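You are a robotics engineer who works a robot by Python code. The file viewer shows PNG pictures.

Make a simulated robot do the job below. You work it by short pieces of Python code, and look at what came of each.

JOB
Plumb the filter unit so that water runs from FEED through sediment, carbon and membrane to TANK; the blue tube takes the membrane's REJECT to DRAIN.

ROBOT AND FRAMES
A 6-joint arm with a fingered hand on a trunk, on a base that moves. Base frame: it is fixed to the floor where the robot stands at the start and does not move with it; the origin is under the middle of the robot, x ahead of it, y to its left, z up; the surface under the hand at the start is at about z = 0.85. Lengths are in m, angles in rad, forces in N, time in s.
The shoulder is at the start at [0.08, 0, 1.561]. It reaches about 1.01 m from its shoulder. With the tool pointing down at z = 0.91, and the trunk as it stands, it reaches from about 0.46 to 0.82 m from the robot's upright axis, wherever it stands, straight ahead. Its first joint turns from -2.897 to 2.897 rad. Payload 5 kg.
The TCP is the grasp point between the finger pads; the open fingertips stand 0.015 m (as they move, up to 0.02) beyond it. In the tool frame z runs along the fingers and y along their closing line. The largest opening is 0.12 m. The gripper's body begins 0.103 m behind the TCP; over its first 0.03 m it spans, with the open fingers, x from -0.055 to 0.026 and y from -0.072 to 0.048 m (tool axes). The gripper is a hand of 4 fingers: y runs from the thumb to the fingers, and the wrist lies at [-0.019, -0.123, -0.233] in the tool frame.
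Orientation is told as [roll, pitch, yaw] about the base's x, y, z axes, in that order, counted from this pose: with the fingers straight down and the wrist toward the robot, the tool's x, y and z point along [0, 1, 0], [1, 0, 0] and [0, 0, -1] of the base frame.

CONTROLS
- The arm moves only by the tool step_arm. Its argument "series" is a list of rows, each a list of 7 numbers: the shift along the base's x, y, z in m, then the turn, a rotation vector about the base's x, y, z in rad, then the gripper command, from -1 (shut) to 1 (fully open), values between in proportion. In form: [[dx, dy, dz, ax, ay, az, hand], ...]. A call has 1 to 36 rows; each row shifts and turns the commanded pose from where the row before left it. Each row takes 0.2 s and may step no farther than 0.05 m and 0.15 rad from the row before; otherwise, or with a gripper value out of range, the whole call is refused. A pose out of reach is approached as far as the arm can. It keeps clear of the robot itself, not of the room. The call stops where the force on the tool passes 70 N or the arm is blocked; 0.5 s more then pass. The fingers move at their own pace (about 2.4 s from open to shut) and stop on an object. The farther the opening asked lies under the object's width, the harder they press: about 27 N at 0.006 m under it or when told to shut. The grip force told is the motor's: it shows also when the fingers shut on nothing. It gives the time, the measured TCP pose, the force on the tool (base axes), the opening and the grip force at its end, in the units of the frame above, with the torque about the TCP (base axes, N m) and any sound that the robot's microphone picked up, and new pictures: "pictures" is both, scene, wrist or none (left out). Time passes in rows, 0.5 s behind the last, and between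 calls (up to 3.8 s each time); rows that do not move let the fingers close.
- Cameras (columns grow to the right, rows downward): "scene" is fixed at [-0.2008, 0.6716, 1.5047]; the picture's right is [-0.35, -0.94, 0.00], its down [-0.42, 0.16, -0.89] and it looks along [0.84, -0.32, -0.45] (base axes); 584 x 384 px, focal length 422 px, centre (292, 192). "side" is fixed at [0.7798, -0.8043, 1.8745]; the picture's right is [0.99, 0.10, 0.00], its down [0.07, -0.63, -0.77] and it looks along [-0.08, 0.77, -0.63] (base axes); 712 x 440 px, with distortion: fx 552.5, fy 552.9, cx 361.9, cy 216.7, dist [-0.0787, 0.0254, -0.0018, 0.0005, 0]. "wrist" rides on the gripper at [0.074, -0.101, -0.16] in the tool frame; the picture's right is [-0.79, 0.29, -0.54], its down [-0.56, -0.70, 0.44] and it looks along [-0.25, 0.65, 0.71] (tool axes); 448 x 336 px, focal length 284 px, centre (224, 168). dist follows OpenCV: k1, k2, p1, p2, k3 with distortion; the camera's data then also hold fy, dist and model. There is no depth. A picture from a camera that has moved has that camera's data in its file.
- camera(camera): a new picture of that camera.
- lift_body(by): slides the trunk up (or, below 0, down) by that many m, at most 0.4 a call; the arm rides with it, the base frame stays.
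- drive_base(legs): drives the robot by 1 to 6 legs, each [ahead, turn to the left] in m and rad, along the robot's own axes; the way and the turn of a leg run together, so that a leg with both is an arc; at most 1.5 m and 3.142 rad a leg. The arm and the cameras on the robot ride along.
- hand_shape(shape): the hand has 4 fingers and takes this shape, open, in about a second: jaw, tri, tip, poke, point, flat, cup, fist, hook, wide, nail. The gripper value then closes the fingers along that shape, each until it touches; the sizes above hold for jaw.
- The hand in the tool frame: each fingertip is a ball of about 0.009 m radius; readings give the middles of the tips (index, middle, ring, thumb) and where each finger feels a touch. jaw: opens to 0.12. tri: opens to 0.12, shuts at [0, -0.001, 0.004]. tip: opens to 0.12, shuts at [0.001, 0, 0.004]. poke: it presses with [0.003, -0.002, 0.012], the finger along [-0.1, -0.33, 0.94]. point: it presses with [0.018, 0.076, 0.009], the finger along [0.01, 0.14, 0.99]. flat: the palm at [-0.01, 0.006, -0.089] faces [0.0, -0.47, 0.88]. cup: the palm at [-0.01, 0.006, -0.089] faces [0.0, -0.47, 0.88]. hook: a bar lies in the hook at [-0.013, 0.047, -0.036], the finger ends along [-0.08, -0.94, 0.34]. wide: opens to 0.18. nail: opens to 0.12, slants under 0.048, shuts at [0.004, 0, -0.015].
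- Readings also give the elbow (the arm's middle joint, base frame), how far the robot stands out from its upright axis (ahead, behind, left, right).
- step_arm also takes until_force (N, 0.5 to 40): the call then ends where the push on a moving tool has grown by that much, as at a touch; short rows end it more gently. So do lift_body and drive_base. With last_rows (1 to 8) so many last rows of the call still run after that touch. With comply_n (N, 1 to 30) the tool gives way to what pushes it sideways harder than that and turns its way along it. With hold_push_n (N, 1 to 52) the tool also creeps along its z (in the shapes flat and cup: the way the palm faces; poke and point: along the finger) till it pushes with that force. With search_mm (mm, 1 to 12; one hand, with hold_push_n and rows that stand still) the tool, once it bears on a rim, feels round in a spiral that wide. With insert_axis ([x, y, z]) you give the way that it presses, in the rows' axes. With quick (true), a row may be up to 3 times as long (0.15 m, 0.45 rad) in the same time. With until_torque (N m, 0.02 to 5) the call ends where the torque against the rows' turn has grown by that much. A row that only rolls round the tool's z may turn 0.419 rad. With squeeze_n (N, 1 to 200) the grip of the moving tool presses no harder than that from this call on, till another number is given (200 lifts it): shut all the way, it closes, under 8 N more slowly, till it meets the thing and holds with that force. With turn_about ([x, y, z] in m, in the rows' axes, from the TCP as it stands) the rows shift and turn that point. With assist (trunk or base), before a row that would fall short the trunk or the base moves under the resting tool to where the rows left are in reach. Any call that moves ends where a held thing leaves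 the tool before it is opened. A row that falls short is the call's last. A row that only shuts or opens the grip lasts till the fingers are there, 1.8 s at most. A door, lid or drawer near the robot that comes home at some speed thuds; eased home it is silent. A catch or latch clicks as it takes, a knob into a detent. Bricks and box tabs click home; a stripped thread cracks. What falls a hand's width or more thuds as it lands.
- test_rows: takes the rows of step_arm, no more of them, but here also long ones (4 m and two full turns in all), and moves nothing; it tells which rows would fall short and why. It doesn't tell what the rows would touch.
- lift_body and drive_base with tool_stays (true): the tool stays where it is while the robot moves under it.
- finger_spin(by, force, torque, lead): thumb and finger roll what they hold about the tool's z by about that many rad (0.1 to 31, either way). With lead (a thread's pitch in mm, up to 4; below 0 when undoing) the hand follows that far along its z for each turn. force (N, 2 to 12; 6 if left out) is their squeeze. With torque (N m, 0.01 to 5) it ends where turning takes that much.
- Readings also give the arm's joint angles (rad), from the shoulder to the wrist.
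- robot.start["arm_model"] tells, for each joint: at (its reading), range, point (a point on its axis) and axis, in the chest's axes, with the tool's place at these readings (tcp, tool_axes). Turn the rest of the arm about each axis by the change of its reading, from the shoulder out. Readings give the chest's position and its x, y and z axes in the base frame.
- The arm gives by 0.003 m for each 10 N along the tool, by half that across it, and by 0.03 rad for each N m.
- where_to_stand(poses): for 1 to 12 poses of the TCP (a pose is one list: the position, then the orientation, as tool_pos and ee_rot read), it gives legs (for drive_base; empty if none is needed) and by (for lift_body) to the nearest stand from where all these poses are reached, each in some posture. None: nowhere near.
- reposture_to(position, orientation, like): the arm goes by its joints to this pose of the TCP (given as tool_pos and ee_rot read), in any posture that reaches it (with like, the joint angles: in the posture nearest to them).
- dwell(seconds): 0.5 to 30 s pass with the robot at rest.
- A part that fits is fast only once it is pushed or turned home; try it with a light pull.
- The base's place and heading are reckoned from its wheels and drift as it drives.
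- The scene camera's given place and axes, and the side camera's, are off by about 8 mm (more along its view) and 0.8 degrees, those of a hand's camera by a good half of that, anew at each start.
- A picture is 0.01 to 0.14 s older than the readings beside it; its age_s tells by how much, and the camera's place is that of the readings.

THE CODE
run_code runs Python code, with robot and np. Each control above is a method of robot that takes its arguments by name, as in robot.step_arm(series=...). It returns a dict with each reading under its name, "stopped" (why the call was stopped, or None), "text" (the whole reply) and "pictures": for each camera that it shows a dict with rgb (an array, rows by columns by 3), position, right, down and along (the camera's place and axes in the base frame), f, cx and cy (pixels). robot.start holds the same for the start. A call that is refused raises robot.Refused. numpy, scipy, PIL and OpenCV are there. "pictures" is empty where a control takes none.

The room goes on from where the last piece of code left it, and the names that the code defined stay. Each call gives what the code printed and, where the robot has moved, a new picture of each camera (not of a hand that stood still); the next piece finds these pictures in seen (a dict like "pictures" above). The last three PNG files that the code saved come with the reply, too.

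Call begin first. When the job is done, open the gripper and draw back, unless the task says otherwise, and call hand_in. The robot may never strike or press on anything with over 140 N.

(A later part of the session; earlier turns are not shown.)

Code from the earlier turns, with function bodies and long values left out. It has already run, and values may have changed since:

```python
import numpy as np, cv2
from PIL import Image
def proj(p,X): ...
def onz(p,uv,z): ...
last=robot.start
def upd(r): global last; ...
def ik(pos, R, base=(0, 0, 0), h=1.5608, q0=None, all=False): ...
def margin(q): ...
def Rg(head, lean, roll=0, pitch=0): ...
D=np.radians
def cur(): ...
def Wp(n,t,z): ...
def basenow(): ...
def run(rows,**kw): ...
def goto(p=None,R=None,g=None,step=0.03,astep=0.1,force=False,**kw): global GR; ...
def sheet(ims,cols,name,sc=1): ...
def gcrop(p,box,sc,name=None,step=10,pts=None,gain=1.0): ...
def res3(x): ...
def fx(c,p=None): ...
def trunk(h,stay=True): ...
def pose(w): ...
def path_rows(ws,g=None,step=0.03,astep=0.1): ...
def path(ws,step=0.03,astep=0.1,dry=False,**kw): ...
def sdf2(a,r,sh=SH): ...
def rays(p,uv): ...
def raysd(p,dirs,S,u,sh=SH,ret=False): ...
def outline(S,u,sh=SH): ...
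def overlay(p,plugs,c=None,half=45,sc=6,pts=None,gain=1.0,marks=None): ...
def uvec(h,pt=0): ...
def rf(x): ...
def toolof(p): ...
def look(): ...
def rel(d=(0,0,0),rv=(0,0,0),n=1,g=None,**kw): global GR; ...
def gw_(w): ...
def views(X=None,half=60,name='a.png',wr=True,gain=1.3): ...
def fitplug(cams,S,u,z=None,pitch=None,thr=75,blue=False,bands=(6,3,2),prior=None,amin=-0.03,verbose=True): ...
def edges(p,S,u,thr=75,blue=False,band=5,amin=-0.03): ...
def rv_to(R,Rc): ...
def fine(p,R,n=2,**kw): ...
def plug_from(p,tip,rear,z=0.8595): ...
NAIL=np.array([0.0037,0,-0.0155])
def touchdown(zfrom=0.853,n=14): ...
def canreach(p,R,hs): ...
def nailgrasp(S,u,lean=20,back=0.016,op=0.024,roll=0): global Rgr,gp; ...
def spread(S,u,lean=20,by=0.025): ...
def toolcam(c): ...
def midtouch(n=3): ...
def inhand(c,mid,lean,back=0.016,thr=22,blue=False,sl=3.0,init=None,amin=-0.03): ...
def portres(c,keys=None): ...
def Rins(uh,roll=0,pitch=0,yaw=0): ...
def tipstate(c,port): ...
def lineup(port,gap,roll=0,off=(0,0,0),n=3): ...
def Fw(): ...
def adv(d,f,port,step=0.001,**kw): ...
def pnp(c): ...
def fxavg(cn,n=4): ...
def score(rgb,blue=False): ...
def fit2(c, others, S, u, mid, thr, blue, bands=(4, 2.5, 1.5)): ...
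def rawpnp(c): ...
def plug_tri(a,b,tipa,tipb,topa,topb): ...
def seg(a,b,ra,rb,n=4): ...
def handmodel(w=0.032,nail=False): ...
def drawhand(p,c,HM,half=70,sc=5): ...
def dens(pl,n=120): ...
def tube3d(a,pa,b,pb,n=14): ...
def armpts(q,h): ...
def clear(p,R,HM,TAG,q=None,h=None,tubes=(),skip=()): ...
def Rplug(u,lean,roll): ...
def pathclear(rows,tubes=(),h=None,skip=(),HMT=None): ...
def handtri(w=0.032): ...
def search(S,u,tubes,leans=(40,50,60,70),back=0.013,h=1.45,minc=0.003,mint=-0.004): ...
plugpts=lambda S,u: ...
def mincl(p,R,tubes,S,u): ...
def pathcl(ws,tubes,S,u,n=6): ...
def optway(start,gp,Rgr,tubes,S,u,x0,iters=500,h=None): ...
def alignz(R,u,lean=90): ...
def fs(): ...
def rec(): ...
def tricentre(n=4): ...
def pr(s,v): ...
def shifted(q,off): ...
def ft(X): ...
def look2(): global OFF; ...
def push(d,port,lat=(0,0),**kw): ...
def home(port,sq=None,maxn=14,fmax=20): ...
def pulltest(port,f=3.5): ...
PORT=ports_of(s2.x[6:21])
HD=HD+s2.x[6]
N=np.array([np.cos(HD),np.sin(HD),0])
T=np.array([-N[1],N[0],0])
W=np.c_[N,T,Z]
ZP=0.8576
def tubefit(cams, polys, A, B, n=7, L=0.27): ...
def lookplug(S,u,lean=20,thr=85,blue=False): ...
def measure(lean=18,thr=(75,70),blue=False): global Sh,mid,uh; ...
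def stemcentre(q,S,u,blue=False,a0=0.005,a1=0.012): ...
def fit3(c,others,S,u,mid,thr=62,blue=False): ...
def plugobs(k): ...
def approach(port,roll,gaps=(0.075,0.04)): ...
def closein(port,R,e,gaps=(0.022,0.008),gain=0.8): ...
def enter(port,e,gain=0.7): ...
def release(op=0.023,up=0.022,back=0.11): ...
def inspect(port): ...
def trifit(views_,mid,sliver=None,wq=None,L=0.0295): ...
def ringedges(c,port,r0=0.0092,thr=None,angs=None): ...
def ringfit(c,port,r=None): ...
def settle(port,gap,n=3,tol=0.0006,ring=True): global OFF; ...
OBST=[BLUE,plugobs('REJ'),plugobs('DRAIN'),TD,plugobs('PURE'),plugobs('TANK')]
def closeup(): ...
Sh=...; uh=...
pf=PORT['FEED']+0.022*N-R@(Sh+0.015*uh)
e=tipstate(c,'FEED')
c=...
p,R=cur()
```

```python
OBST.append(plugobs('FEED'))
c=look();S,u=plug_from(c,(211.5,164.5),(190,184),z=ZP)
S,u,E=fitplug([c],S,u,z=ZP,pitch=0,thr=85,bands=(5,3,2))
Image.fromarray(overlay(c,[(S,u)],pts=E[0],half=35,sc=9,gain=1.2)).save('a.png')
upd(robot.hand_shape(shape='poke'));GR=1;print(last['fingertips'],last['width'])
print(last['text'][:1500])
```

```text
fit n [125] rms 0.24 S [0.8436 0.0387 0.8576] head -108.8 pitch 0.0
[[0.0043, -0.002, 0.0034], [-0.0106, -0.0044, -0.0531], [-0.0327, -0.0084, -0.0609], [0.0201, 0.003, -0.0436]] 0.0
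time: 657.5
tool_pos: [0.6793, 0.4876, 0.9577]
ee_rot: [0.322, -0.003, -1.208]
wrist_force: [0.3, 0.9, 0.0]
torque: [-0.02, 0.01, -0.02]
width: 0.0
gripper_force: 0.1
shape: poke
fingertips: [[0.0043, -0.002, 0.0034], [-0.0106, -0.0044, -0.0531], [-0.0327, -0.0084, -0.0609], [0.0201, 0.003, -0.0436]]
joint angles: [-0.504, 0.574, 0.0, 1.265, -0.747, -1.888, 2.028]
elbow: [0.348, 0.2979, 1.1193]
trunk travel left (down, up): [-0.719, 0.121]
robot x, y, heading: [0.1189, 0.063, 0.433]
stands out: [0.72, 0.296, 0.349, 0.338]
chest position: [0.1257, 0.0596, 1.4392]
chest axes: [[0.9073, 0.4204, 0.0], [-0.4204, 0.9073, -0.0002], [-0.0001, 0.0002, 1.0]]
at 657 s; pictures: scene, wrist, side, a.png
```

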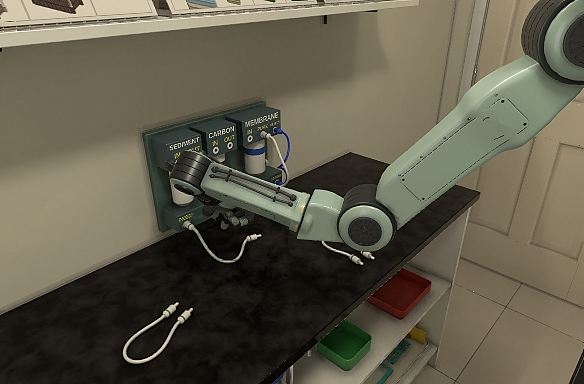

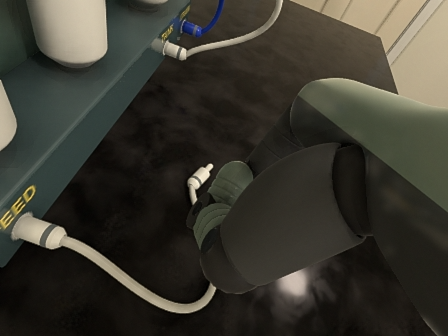

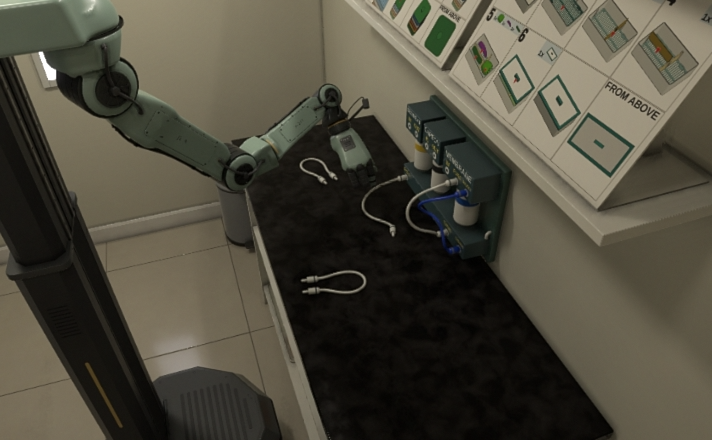

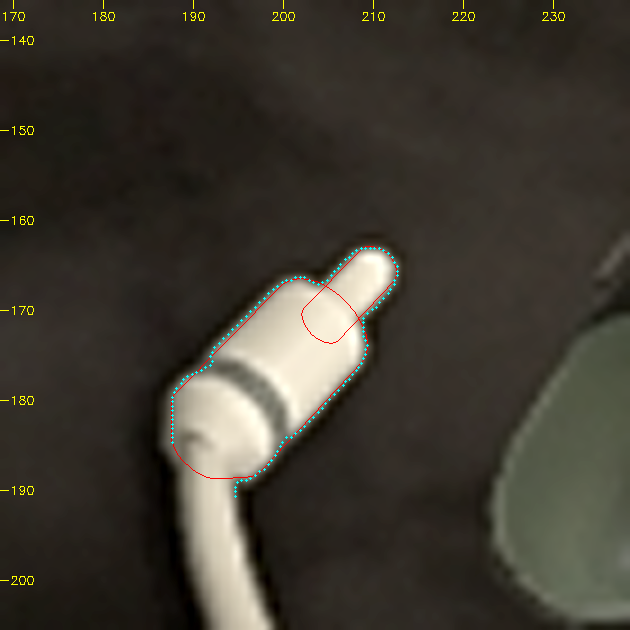

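```python
BALL=np.array([0.0043,-0.002,0.0034])
def nudge(S,u,h1,head=25,lean=15,r=0.038,zc=0.8625):
    J=S-0.028*u;h0=np.degrees(np.arctan2(u@T,u@N));R=Rg(HD+D(head),D(lean));sg=np.sign(h1-h0)
    def P(a,z=zc):
        X=J+r*(np.cos(D(a))*N+np.sin(D(a))*T);X[2]=z;return X-R@BALL
    a0=h0-sg*36;a1=h1-sg*18
    ws=[(P(a0,zc+0.05),R),(P(a0,zc+0.012),R)]
    rows=path_rows(ws,step=0.02)
    arc=[(P(a),R) for a in np.linspace(a0,a1,int(abs(a1-a0)/10)+2)]
    if not pathclear(path_rows(ws+arc),OBST,skip=('table',),HMT=handmodel(0.0)): raise Exception('path')
    run(rows);fine(P(a0),R,n=4,until_force=3)
    if last['stopped']: return
    print((look()['tp']-P(a0))@W)
    run([list(b[0]-a[0])+[0,0,0,GR] for a,b in zip(arc[:-1],arc[1:])],until_force=3)
    d=np.cos(D(h1-sg*90))*N+np.sin(D(h1-sg*90))*T
    rel(d*0.004);rel([0,0,0.04],n=4)
nudge(S,u,0)
views(Wp(0.87,0.08,0.88),half=50)
```

```text
rows 22 env 0.035 bar:idx@21 tube 0.049 palm@16 margin 0.17 [-0.23  0.46  1.21 -0.6  -1.32  1.5 ]
[ 0.0014  0.0018 -0.0019]
at 667 s; pictures: scene, wrist, side, a.png
```

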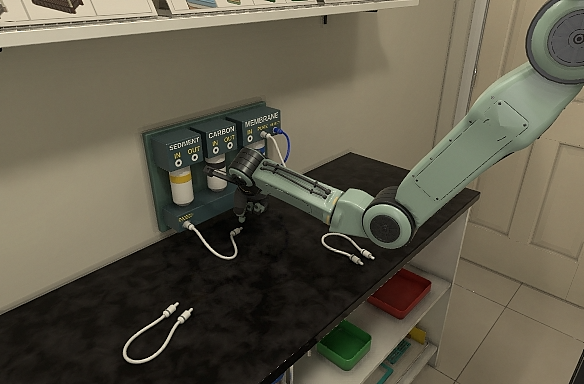

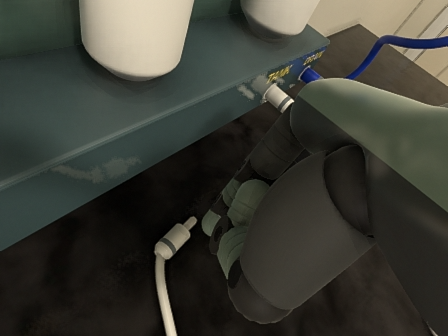

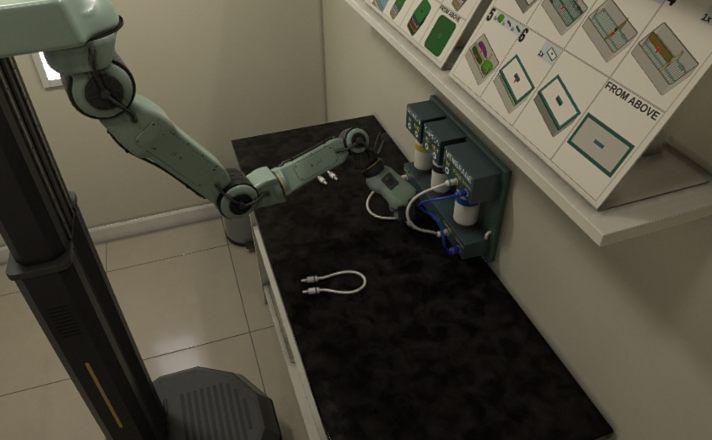

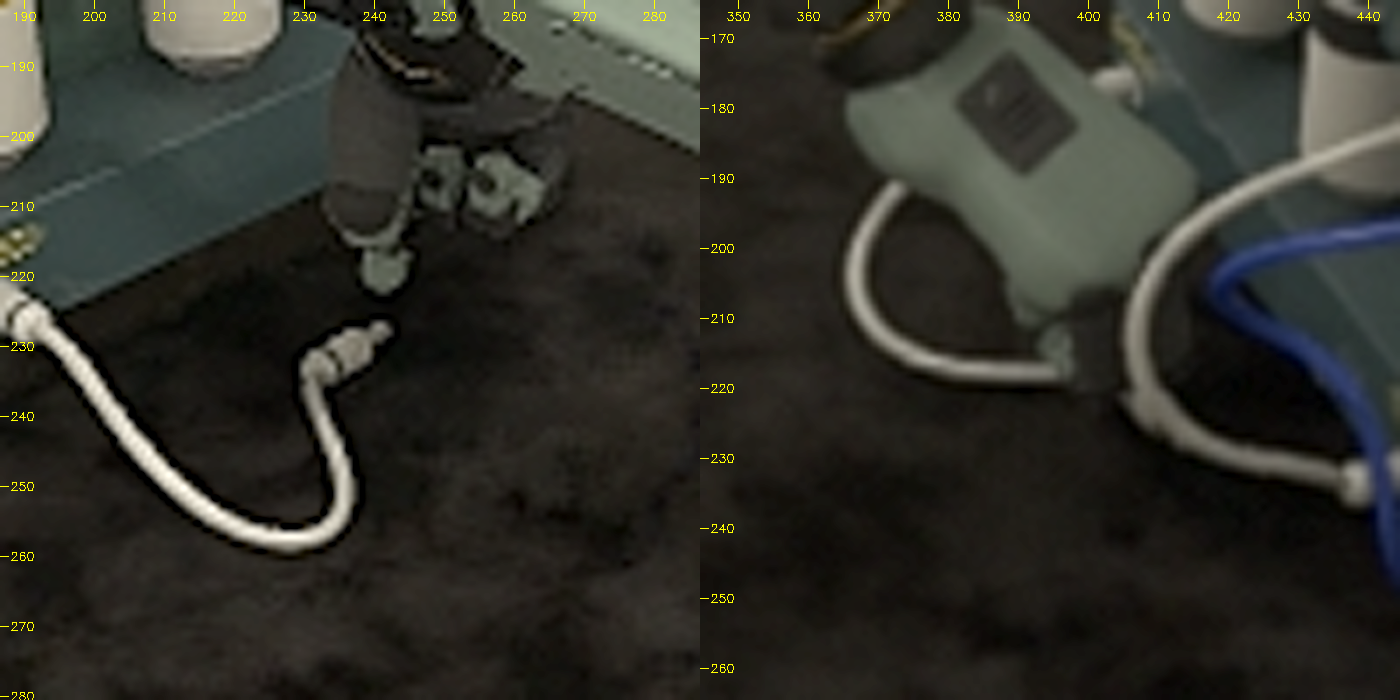

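```python
c=look();S,u=plug_from(c,(195,218),(160,254),z=ZP)
S,u,E=fitplug([c],S,u,z=ZP,pitch=0,thr=65,bands=(6,3,2))
Image.fromarray(overlay(c,[(S,u)],pts=E[0],half=40,sc=8,gain=1.2)).save('a.png')
HM,TAG=handmodel(0.024,nail=True);hd=np.arctan2(u[1],u[0]);b=basenow()[0]
for nm,h_,lns in (('fwd',hd,(20,30)),('rev',hd+np.pi,(0,-10,10))):
  for ln in lns:
    for ro in ((0,-15,15) if nm=='fwd' else (0,)):
        R=Rg(h_,D(ln),D(ro));p=S-0.014*u-R@NAIL
        for h in (1.36,1.44,1.52):
            Q=ik(p,R,b,h,all=True)
            if Q: print(nm,ln,ro,h,'%.2f'%margin(Q[1]),clear(p,R,HM,TAG,Q[1],h,OBST,skip=('table',)))
```

```text
fit n [209] rms 0.21 S [0.9062 0.0504 0.8576] head -83.4 pitch 0.0
rev 0 0 1.36 0.81 ((np.float64(-0.012762918350799929), 'bar:idx'), (np.float64(0.0588711813845739), np.str_('wrist')))
rev 0 0 1.44 1.04 ((np.float64(-0.012762918350799929), 'bar:idx'), (np.float64(0.0588711813845739), np.str_('wrist')))
rev 0 0 1.52 0.75 ((np.float64(-0.012762918350799929), 'bar:idx'), (np.float64(0.0588711813845739), np.str_('wrist')))
rev -10 0 1.36 0.81 ((np.float64(-0.010748448257483362), 'bar:mid'), (np.float64(0.07555606971312064), np.str_('idx')))
rev -10 0 1.44 1.03 ((np.float64(-0.010748448257483362), 'bar:mid'), (np.float64(0.07555606971312064), np.str_('idx')))
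rev -10 0 1.52 0.76 ((np.float64(-0.010748448257483362), 'bar:mid'), (np.float64(0.07555606971312064), np.str_('idx')))
rev 10 0 1.36 0.82 ((np.float64(-0.01365115058885294), 'bar:idx'), (np.float64(0.025870682253254982), np.str_('wrist')))
rev 10 0 1.44 1.04 ((np.float64(-0.01365115058885294), 'bar:idx'), (np.float64(0.025870682253254982), np.str_('wrist')))
rev 10 0 1.52 0.67 ((np.float64(-0.01365115058885294), 'bar:idx'), (np.float64(0.025870682253254982), np.str_('wrist')))
at 667 s; pictures: a.png
```

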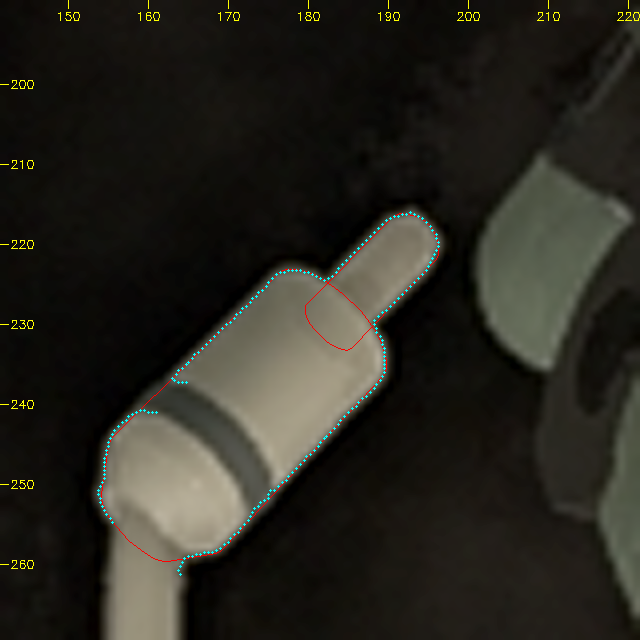

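```python
sc_=fxavg('scene',3)
for uv in [(159,262),(160.5,285),(164,305),(170.5,333)]: print(onz(c,uv,0.855)@W)
for uv in [(231,238),(233.5,244),(235.5,250),(233,256),(228,258),(221,256),(213,251),(206,243)]: print(uv,onz(sc_,uv,0.8545)@W)
Image.fromarray(gcrop(c,(120,220,220,336),6,gain=1.2)).save('a.png')
p,R=cur();goto(p+Wp(-0.07,0.03,0.04),Rg(HD+D(5),D(15)))
upd(robot.hand_shape(shape='nail'));GR=1;rel(n=2,g=gw_(0.02));fs()
```

```text
[0.8992 0.0804 0.855 ]
[0.8857 0.0902 0.855 ]
[0.8738 0.0969 0.855 ]
[0.8576 0.1049 0.855 ]
(231, 238) [0.8914 0.0881 0.8545]
(233.5, 244) [0.8634 0.1026 0.8545]
(235.5, 250) [0.8375 0.1174 0.8545]
(233, 256) [0.8215 0.1396 0.8545]
(228, 258) [0.8243 0.1541 0.8545]
(221, 256) [0.8447 0.1609 0.8545]
(213, 251) [0.8783 0.1611 0.8545]
(206, 243) [0.9229 0.1506 0.8545]
  err [ 0.0025  0.0001 -0.0002] 0.012
   gf 0.1 w 0.0215 idx [0.0042, 0.0197, -0.0147] mid [-0.01, -0.0034, -0.0557] th [0.0027, -0.0206, -0.0166] touch [None, None, None, None] F [ 0.1 -0.1  0. ]
at 672 s; pictures: scene, wrist, side, a.png
```

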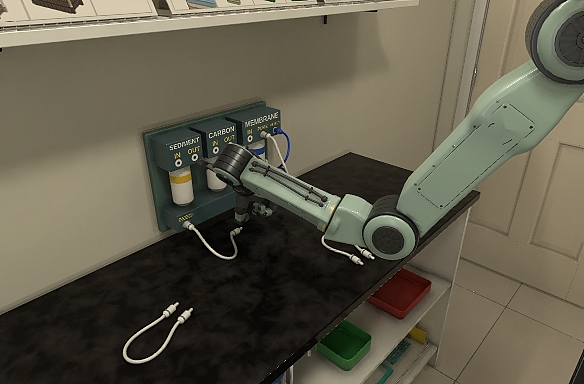

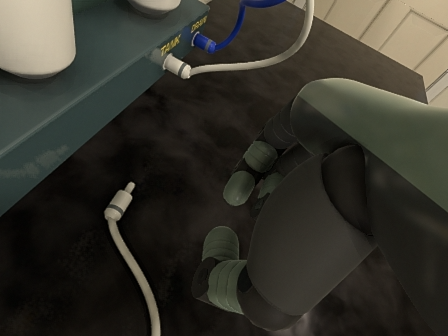

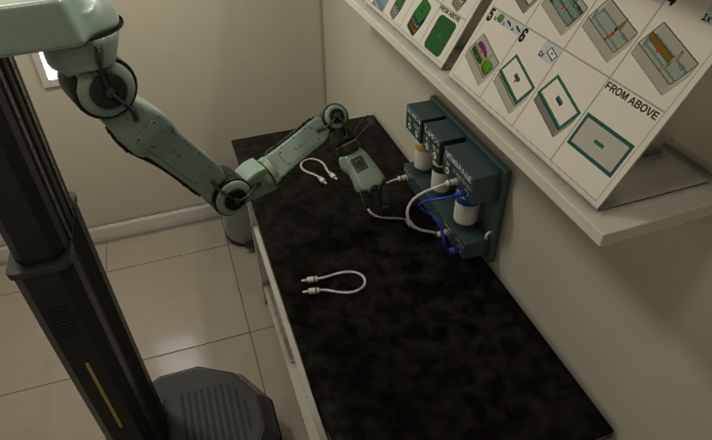

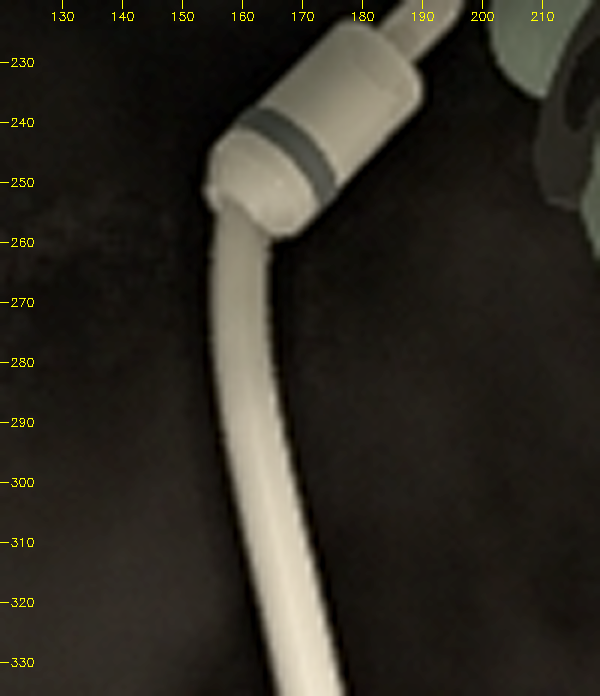

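```python
c=look();X=Wp(0.8738,0.0969,0.8545);print(proj(c,X))
for uv in [(113,228),(122,247),(135,268),(148,292)]: print(onz(c,uv,0.8545)@W)
HM,TAG=handmodel(0.02,nail=True)
for hh in (-25,-18,-10):
    R=Rg(HD+D(hh),D(15));p=X-R@NAIL
    print(hh,canreach(p,R,[1.40,1.44,1.48]),canreach(p+Wp(-0.08,0,0.05),R,[1.40,1.44,1.48]),clear(p,R,HM,TAG,None,None,OBST,skip=('table',)))
Image.fromarray(overlay(c,[],c=proj(c,X),half=50,sc=6,marks=proj(c,X))).save('a.png')
```

```text
[125.2076 253.5264]
[0.8964 0.0826 0.8545]
[0.8795 0.0934 0.8545]
[0.8597 0.1034 0.8545]
[0.8396 0.1149 0.8545]
-25 [(1.4, None), (1.44, None), (1.48, None)] [(1.4, np.float64(-0.02)), (1.44, np.float64(0.07)), (1.48, np.float64(0.18))] ((np.float64(-0.01873200313629151), 'bottles:cam'), (np.float64(0.03783753076224735), np.str_('th')))
-18 [(1.4, np.float64(0.39)), (1.44, None), (1.48, None)] [(1.4, np.float64(0.02)), (1.44, np.float64(0.11)), (1.48, np.float64(0.21))] ((np.float64(-0.007689653873369708), 'bottles:cam'), (np.float64(0.042490000800176383), np.str_('th')))
-10 [(1.4, np.float64(0.38)), (1.44, np.float64(0.4)), (1.48, None)] [(1.4, np.float64(0.08)), (1.44, np.float64(0.16)), (1.48, np.float64(0.25))] ((np.float64(0.00610441074052339), 'bottles:cam'), (np.float64(0.04862401118817504), np.str_('th')))
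at 672 s; pictures: a.png
```

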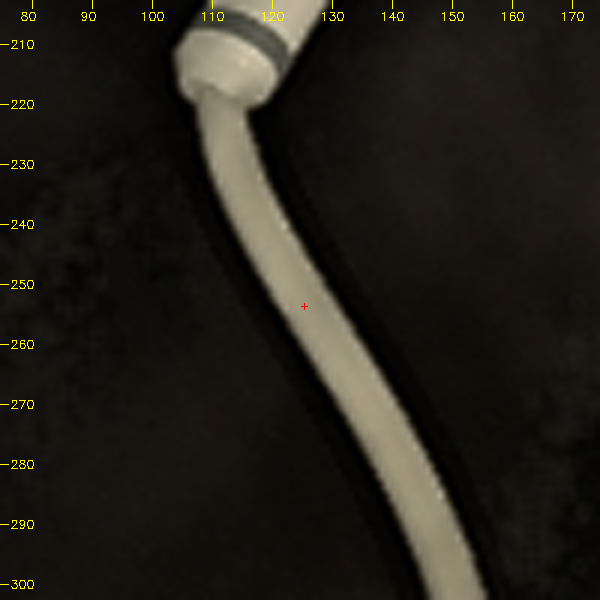

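```python
X=Wp(0.869,0.0995,0.8545);R=Rg(HD+D(-4),D(14));p=X-R@(NAIL+[0,-0.001,0])
print(canreach(p,R,[1.40,1.42,1.44]),clear(p,R,HM,TAG,None,None,OBST,skip=('table',)),p@W)
trunk(1.42)
rows=path_rows([(p+[0,0,0.03],R)],step=0.015)
if pathclear(rows,OBST):
    run(rows);fine(p+[0,0,0.012],R,n=3,until_force=3)
    c=look();e=p-c['tp'];e[2]=0;print(e@W)
    if np.linalg.norm(e)>0.001: rel(e)
    touchdown();c0=look()
    rel(n=4,g=-1,squeeze_n=8,hold_push_n=2);fs();rel([0,0,0.008],n=4);fs();c1=look()
    sheet([overlay(x,[],c=(215,215),half=60,sc=5,gain=1.4) for x in (c0,c1)],2,'b.png')
```

```text
[(1.4, np.float64(0.38)), (1.42, np.float64(0.44)), (1.44, np.float64(0.5))] ((np.float64(0.01942246817814873), 'bottles:cam'), (np.float64(0.05609309676529918), np.str_('th'))) [0.8691 0.0985 0.8386]
  rows 7 env 0.019 bottles:cam@6 tube 0.051 th@6 margin 0.20 [-0.37  0.68  0.9  -0.68 -1.66  2.06]
[ 0.0002 -0.0004  0.    ]
STOPPED stopped in row 11: the force on the tool changed by as much as was asked; the commanded pose now lies on the row's line, as far along as the tool got
  touch [None, None, None, [-0.0019, -0.0113, -0.0074]] z 0.8443
   gf 7.6 w 0.0 idx [0.0055, 0.0081, -0.0134] mid [-0.0112, -0.0032, -0.0693] th [0.003, -0.0126, -0.0153] touch [None, None, None, [-0.0024, -0.0057, -0.0066]] F [0.4 0.1 2.2]
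   gf 3.7 w 0.0 idx [0.0055, 0.0081, -0.0134] mid [-0.0117, -0.004, -0.0657] th [0.003, -0.0126, -0.0153] touch [None, None, None, None] F [-0.5 -0.2 -1.2]
at 682 s; pictures: scene, wrist, side, b.png
```

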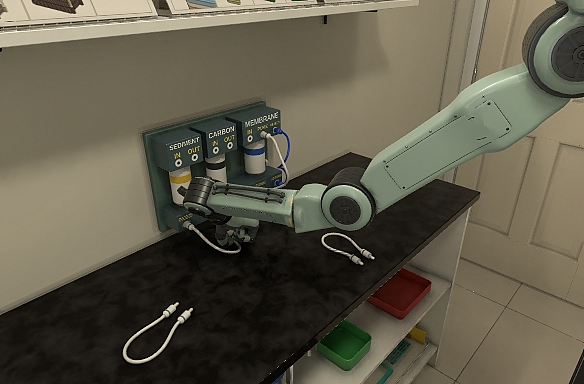

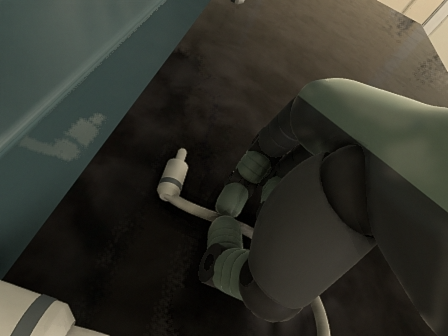

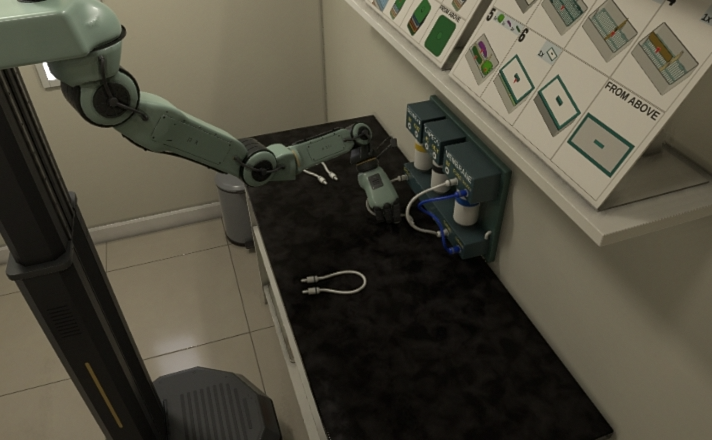

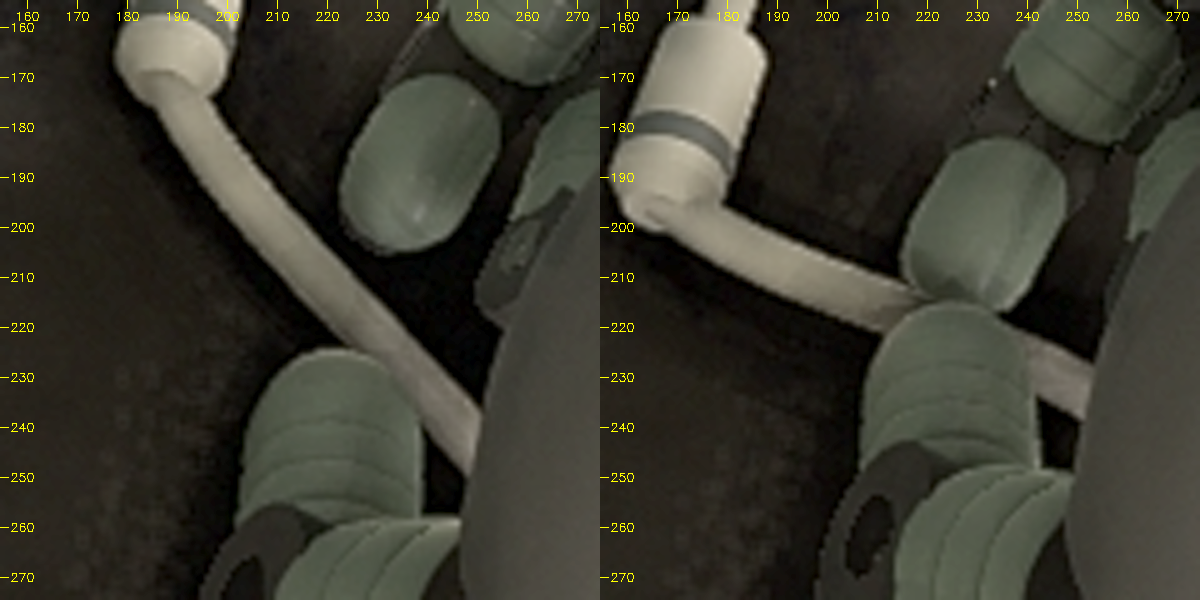

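```python
rel(Wp(-0.015,0,0.025),n=6);c1=look();fs()
rel(Wp(-0.02,0,0.03),n=6);upd(robot.dwell(seconds=1));c2=look()
sheet([overlay(x,[],c=(200,205),half=70,sc=5,gain=1.4) for x in (c1,c2)],2,'b.png')
```

```text
gf 3.6 w 0.0 idx [0.0055, 0.0081, -0.0134] mid [-0.0117, -0.004, -0.0657] th [0.003, -0.0126, -0.0153] touch [None, None, None, None] F [0.6 0.3 0. ]
at 687 s; pictures: scene, wrist, side, b.png
```

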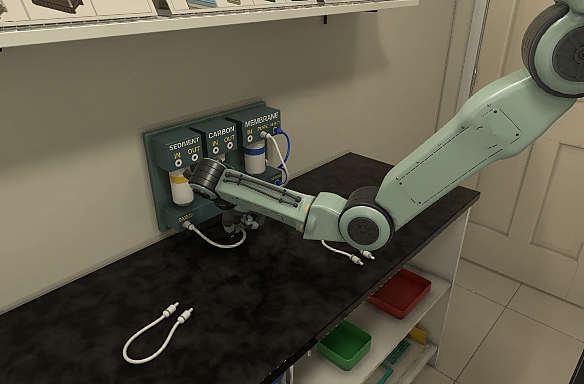

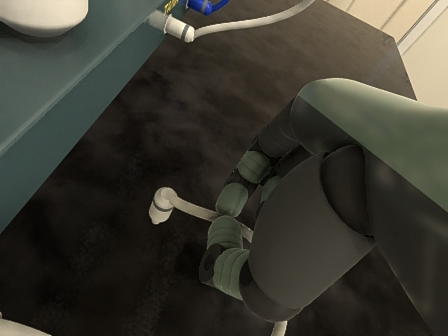

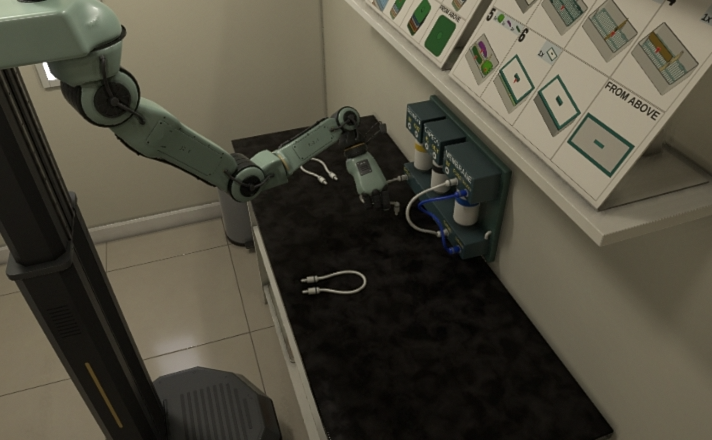

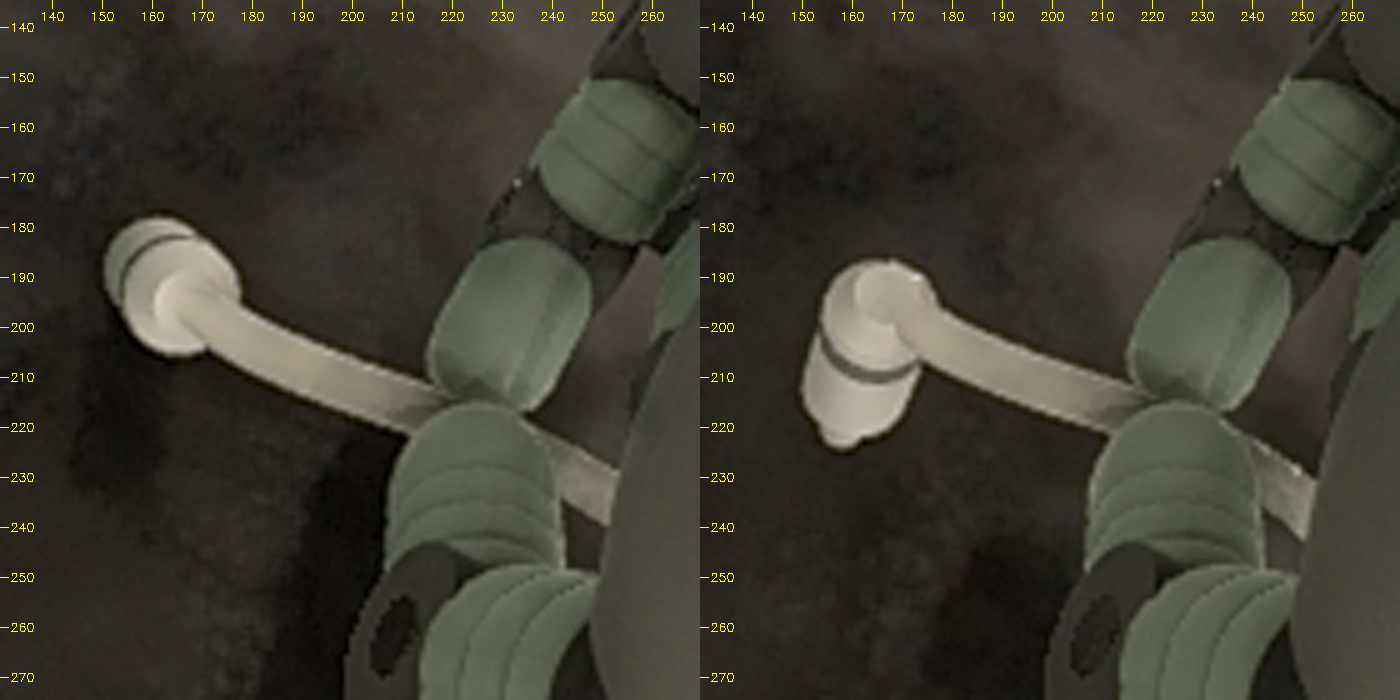

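```python
p,R=cur();print(p@W)
ws=[(Wp(0.845,0.085,0.892),R),(Wp(0.825,0.081,0.876),R),(Wp(0.80,0.076,0.858),R),(Wp(0.785,0.073,0.849),R)]
rows=path_rows(ws,step=0.005)
if pathclear(rows,OBST,skip=('table',)):
    run(rows,until_force=3);upd(robot.dwell(seconds=0.5));c1=look()
    Image.fromarray(overlay(c1,[],c=(180,195),half=80,sc=4,gain=1.4)).save('b.png')
```

```text
[0.8354 0.0982 0.9061]
  rows 22 env 0.033 heads:cam@4 tube 0.077 th@4 margin 0.20 [-0.38  0.4   1.31 -0.69 -1.77  1.98]
STOPPED stopped in row 22: the force on the tool changed by as much as was asked; the commanded pose now lies on the row's line, as far along as the tool got
at 693 s; pictures: scene, wrist, side, b.png
```

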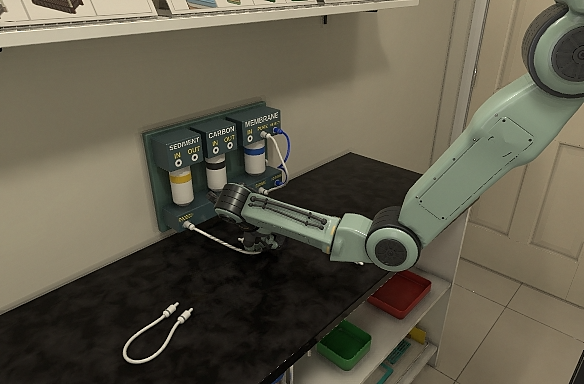

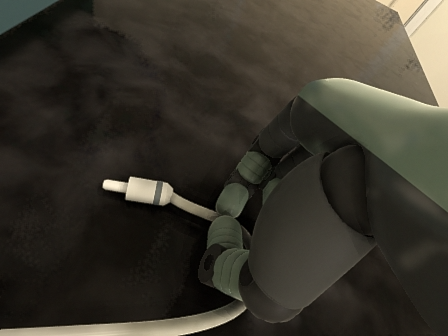

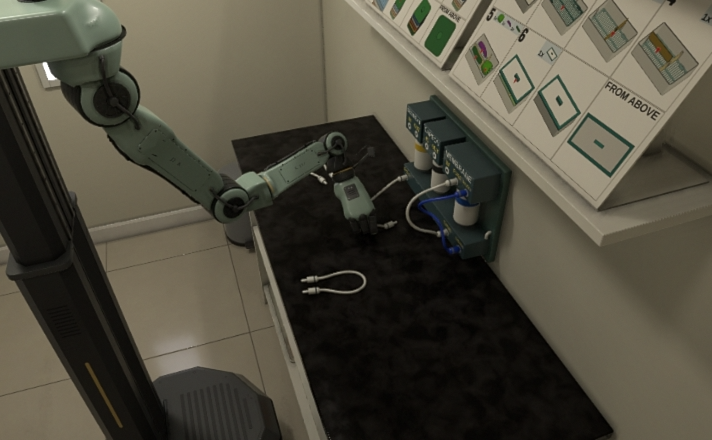

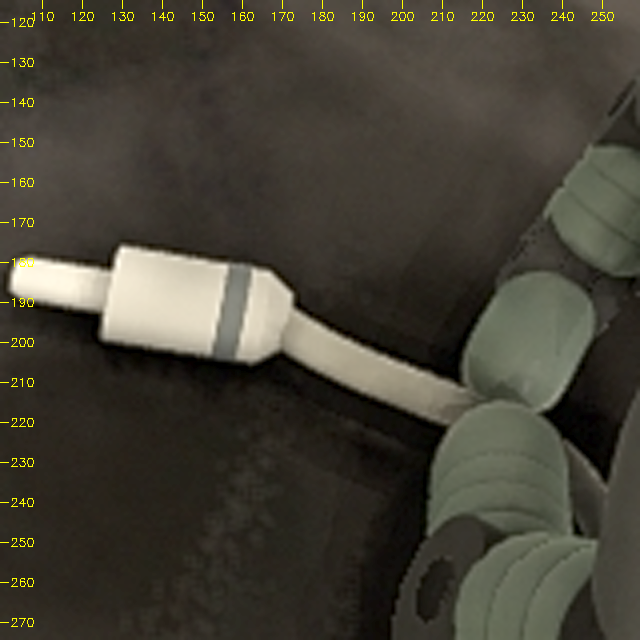

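```python
fs();rel([0,0,0.002]);ims=[]
for w in (0.01,0.02,0.034):
    rel(n=2,g=gw_(w));ims.append(look())
rel([0,0,0.035],n=6);upd(robot.dwell(seconds=1));c=look();ims.append(c)
sheet(ims,2,'b.png',sc=1.5)
```

```text
gf 8.2 w 0.0 idx [0.0062, 0.0067, -0.0138] mid [-0.0108, -0.0029, -0.0688] th [0.0026, -0.0126, -0.0168] touch [None, None, None, None] F [1.3 0.9 0.4]
at 700 s; pictures: scene, wrist, side, b.png
```

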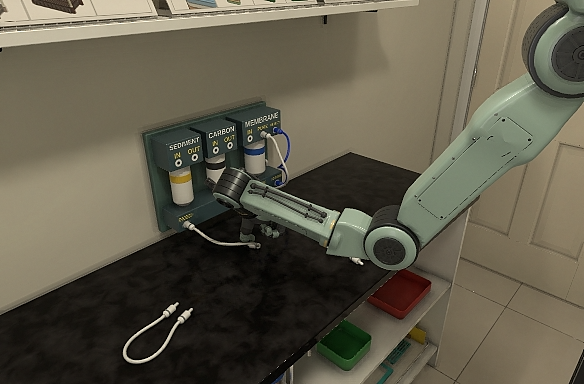

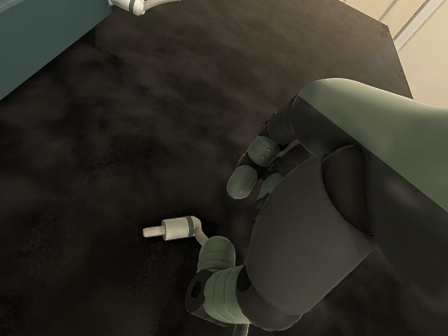

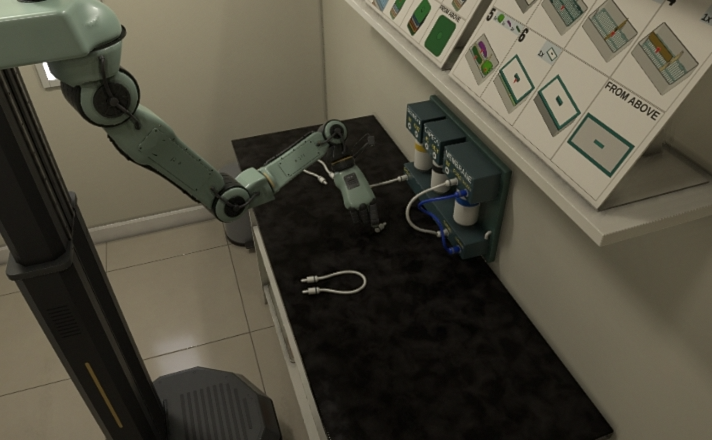

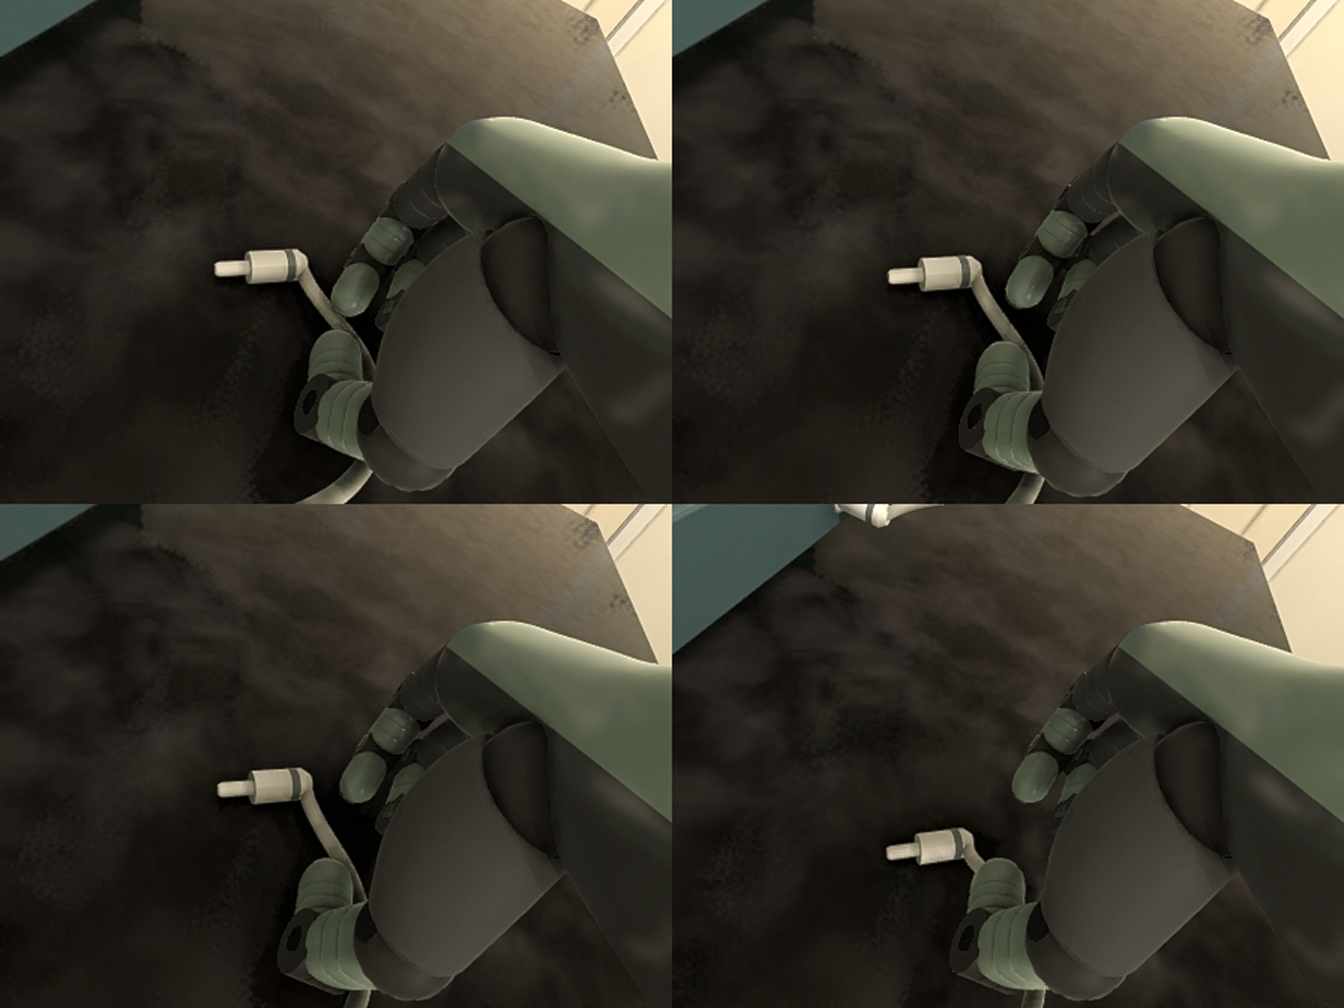

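```python
S,u=plug_from(c,(143,233),(196,226),z=ZP)
S,u,E=fitplug([c],S,u,z=ZP,pitch=0,thr=75,bands=(6,3,2))
HM,TAG=handmodel(0.024,nail=True)
S,u=lookplug(S,u,thr=75)
c=nailgrasp(S,u,back=0.0155)
Image.fromarray(overlay(c,[(S,u)],half=60,sc=6,gain=1.3)).save('b.png')
```

```text
fit n [276] rms 0.29 S [0.8259 0.0779 0.8576] head 31.2 pitch -0.0
  rows 9 env 0.041 table:th@8 tube 9.000  margin 0.21 [-0.25  0.16  1.75 -0.53 -1.41  1.35]
fit n [80] rms 0.48 S [0.8247 0.0788 0.8576] head 48.2 pitch -0.0
STOPPED stopped in row 3: the force on the tool changed by as much as was asked; the commanded pose now lies on the row's line, as far along as the tool got
err [0.0008 0.0003 0.0167] touch [None, None, None, [-0.0018, -0.0179, -0.0067]]
at 705 s; pictures: scene, wrist, side, a.png, b.png
```

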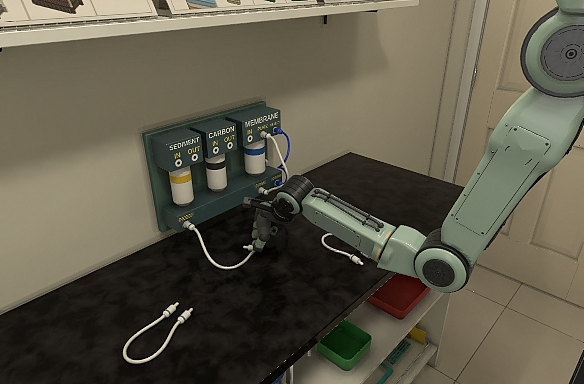

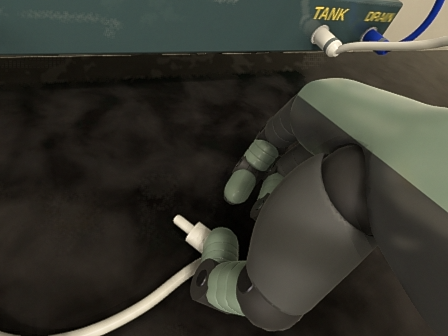

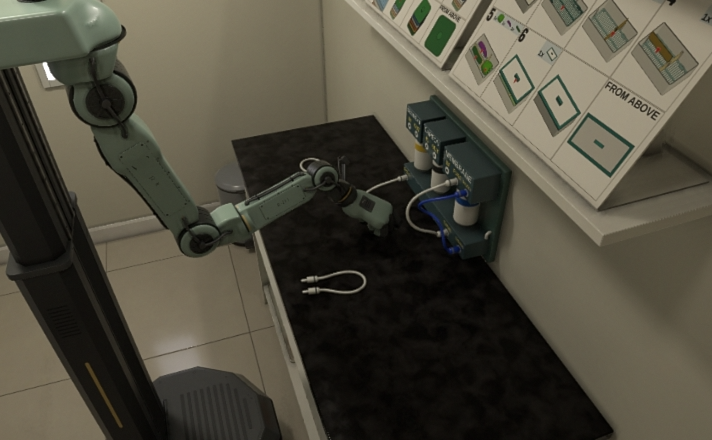

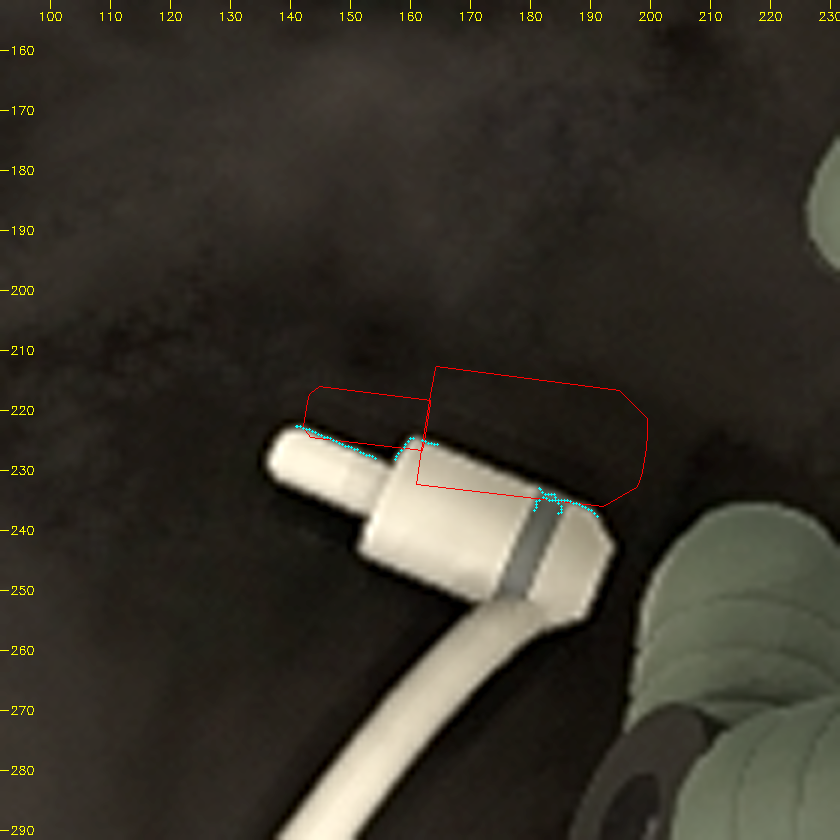

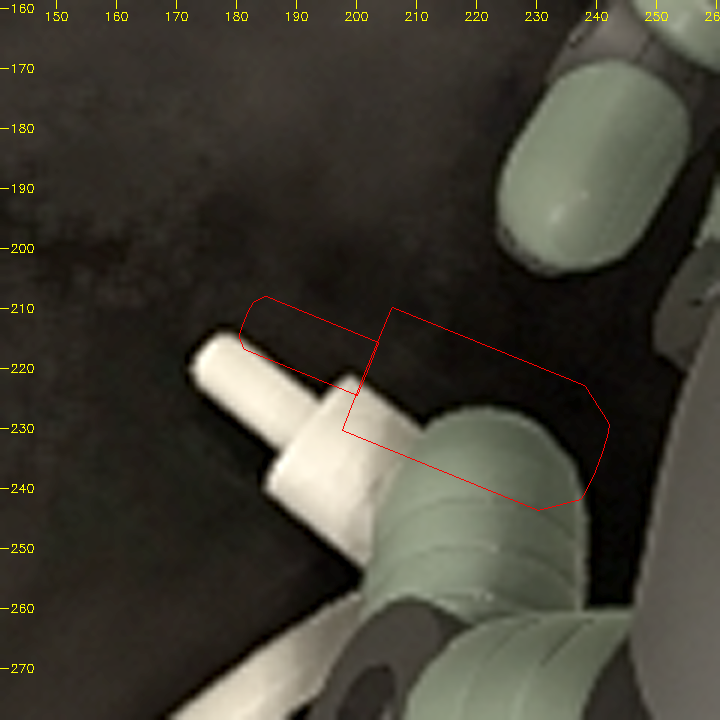

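```python
rel([0,0,0.025],n=5);p,R=cur();rel(-R[:,0]*0.02-R[:,1]*0.0,n=2);upd(robot.dwell(seconds=1.5));c=look()
Image.fromarray(gcrop(c,(60,160,260,336),5,gain=1.2)).save('b.png');views(Wp(0.85,0.12,0.88),half=50)
```

```text
at 708 s; pictures: scene, wrist, side, b.png, a.png
```

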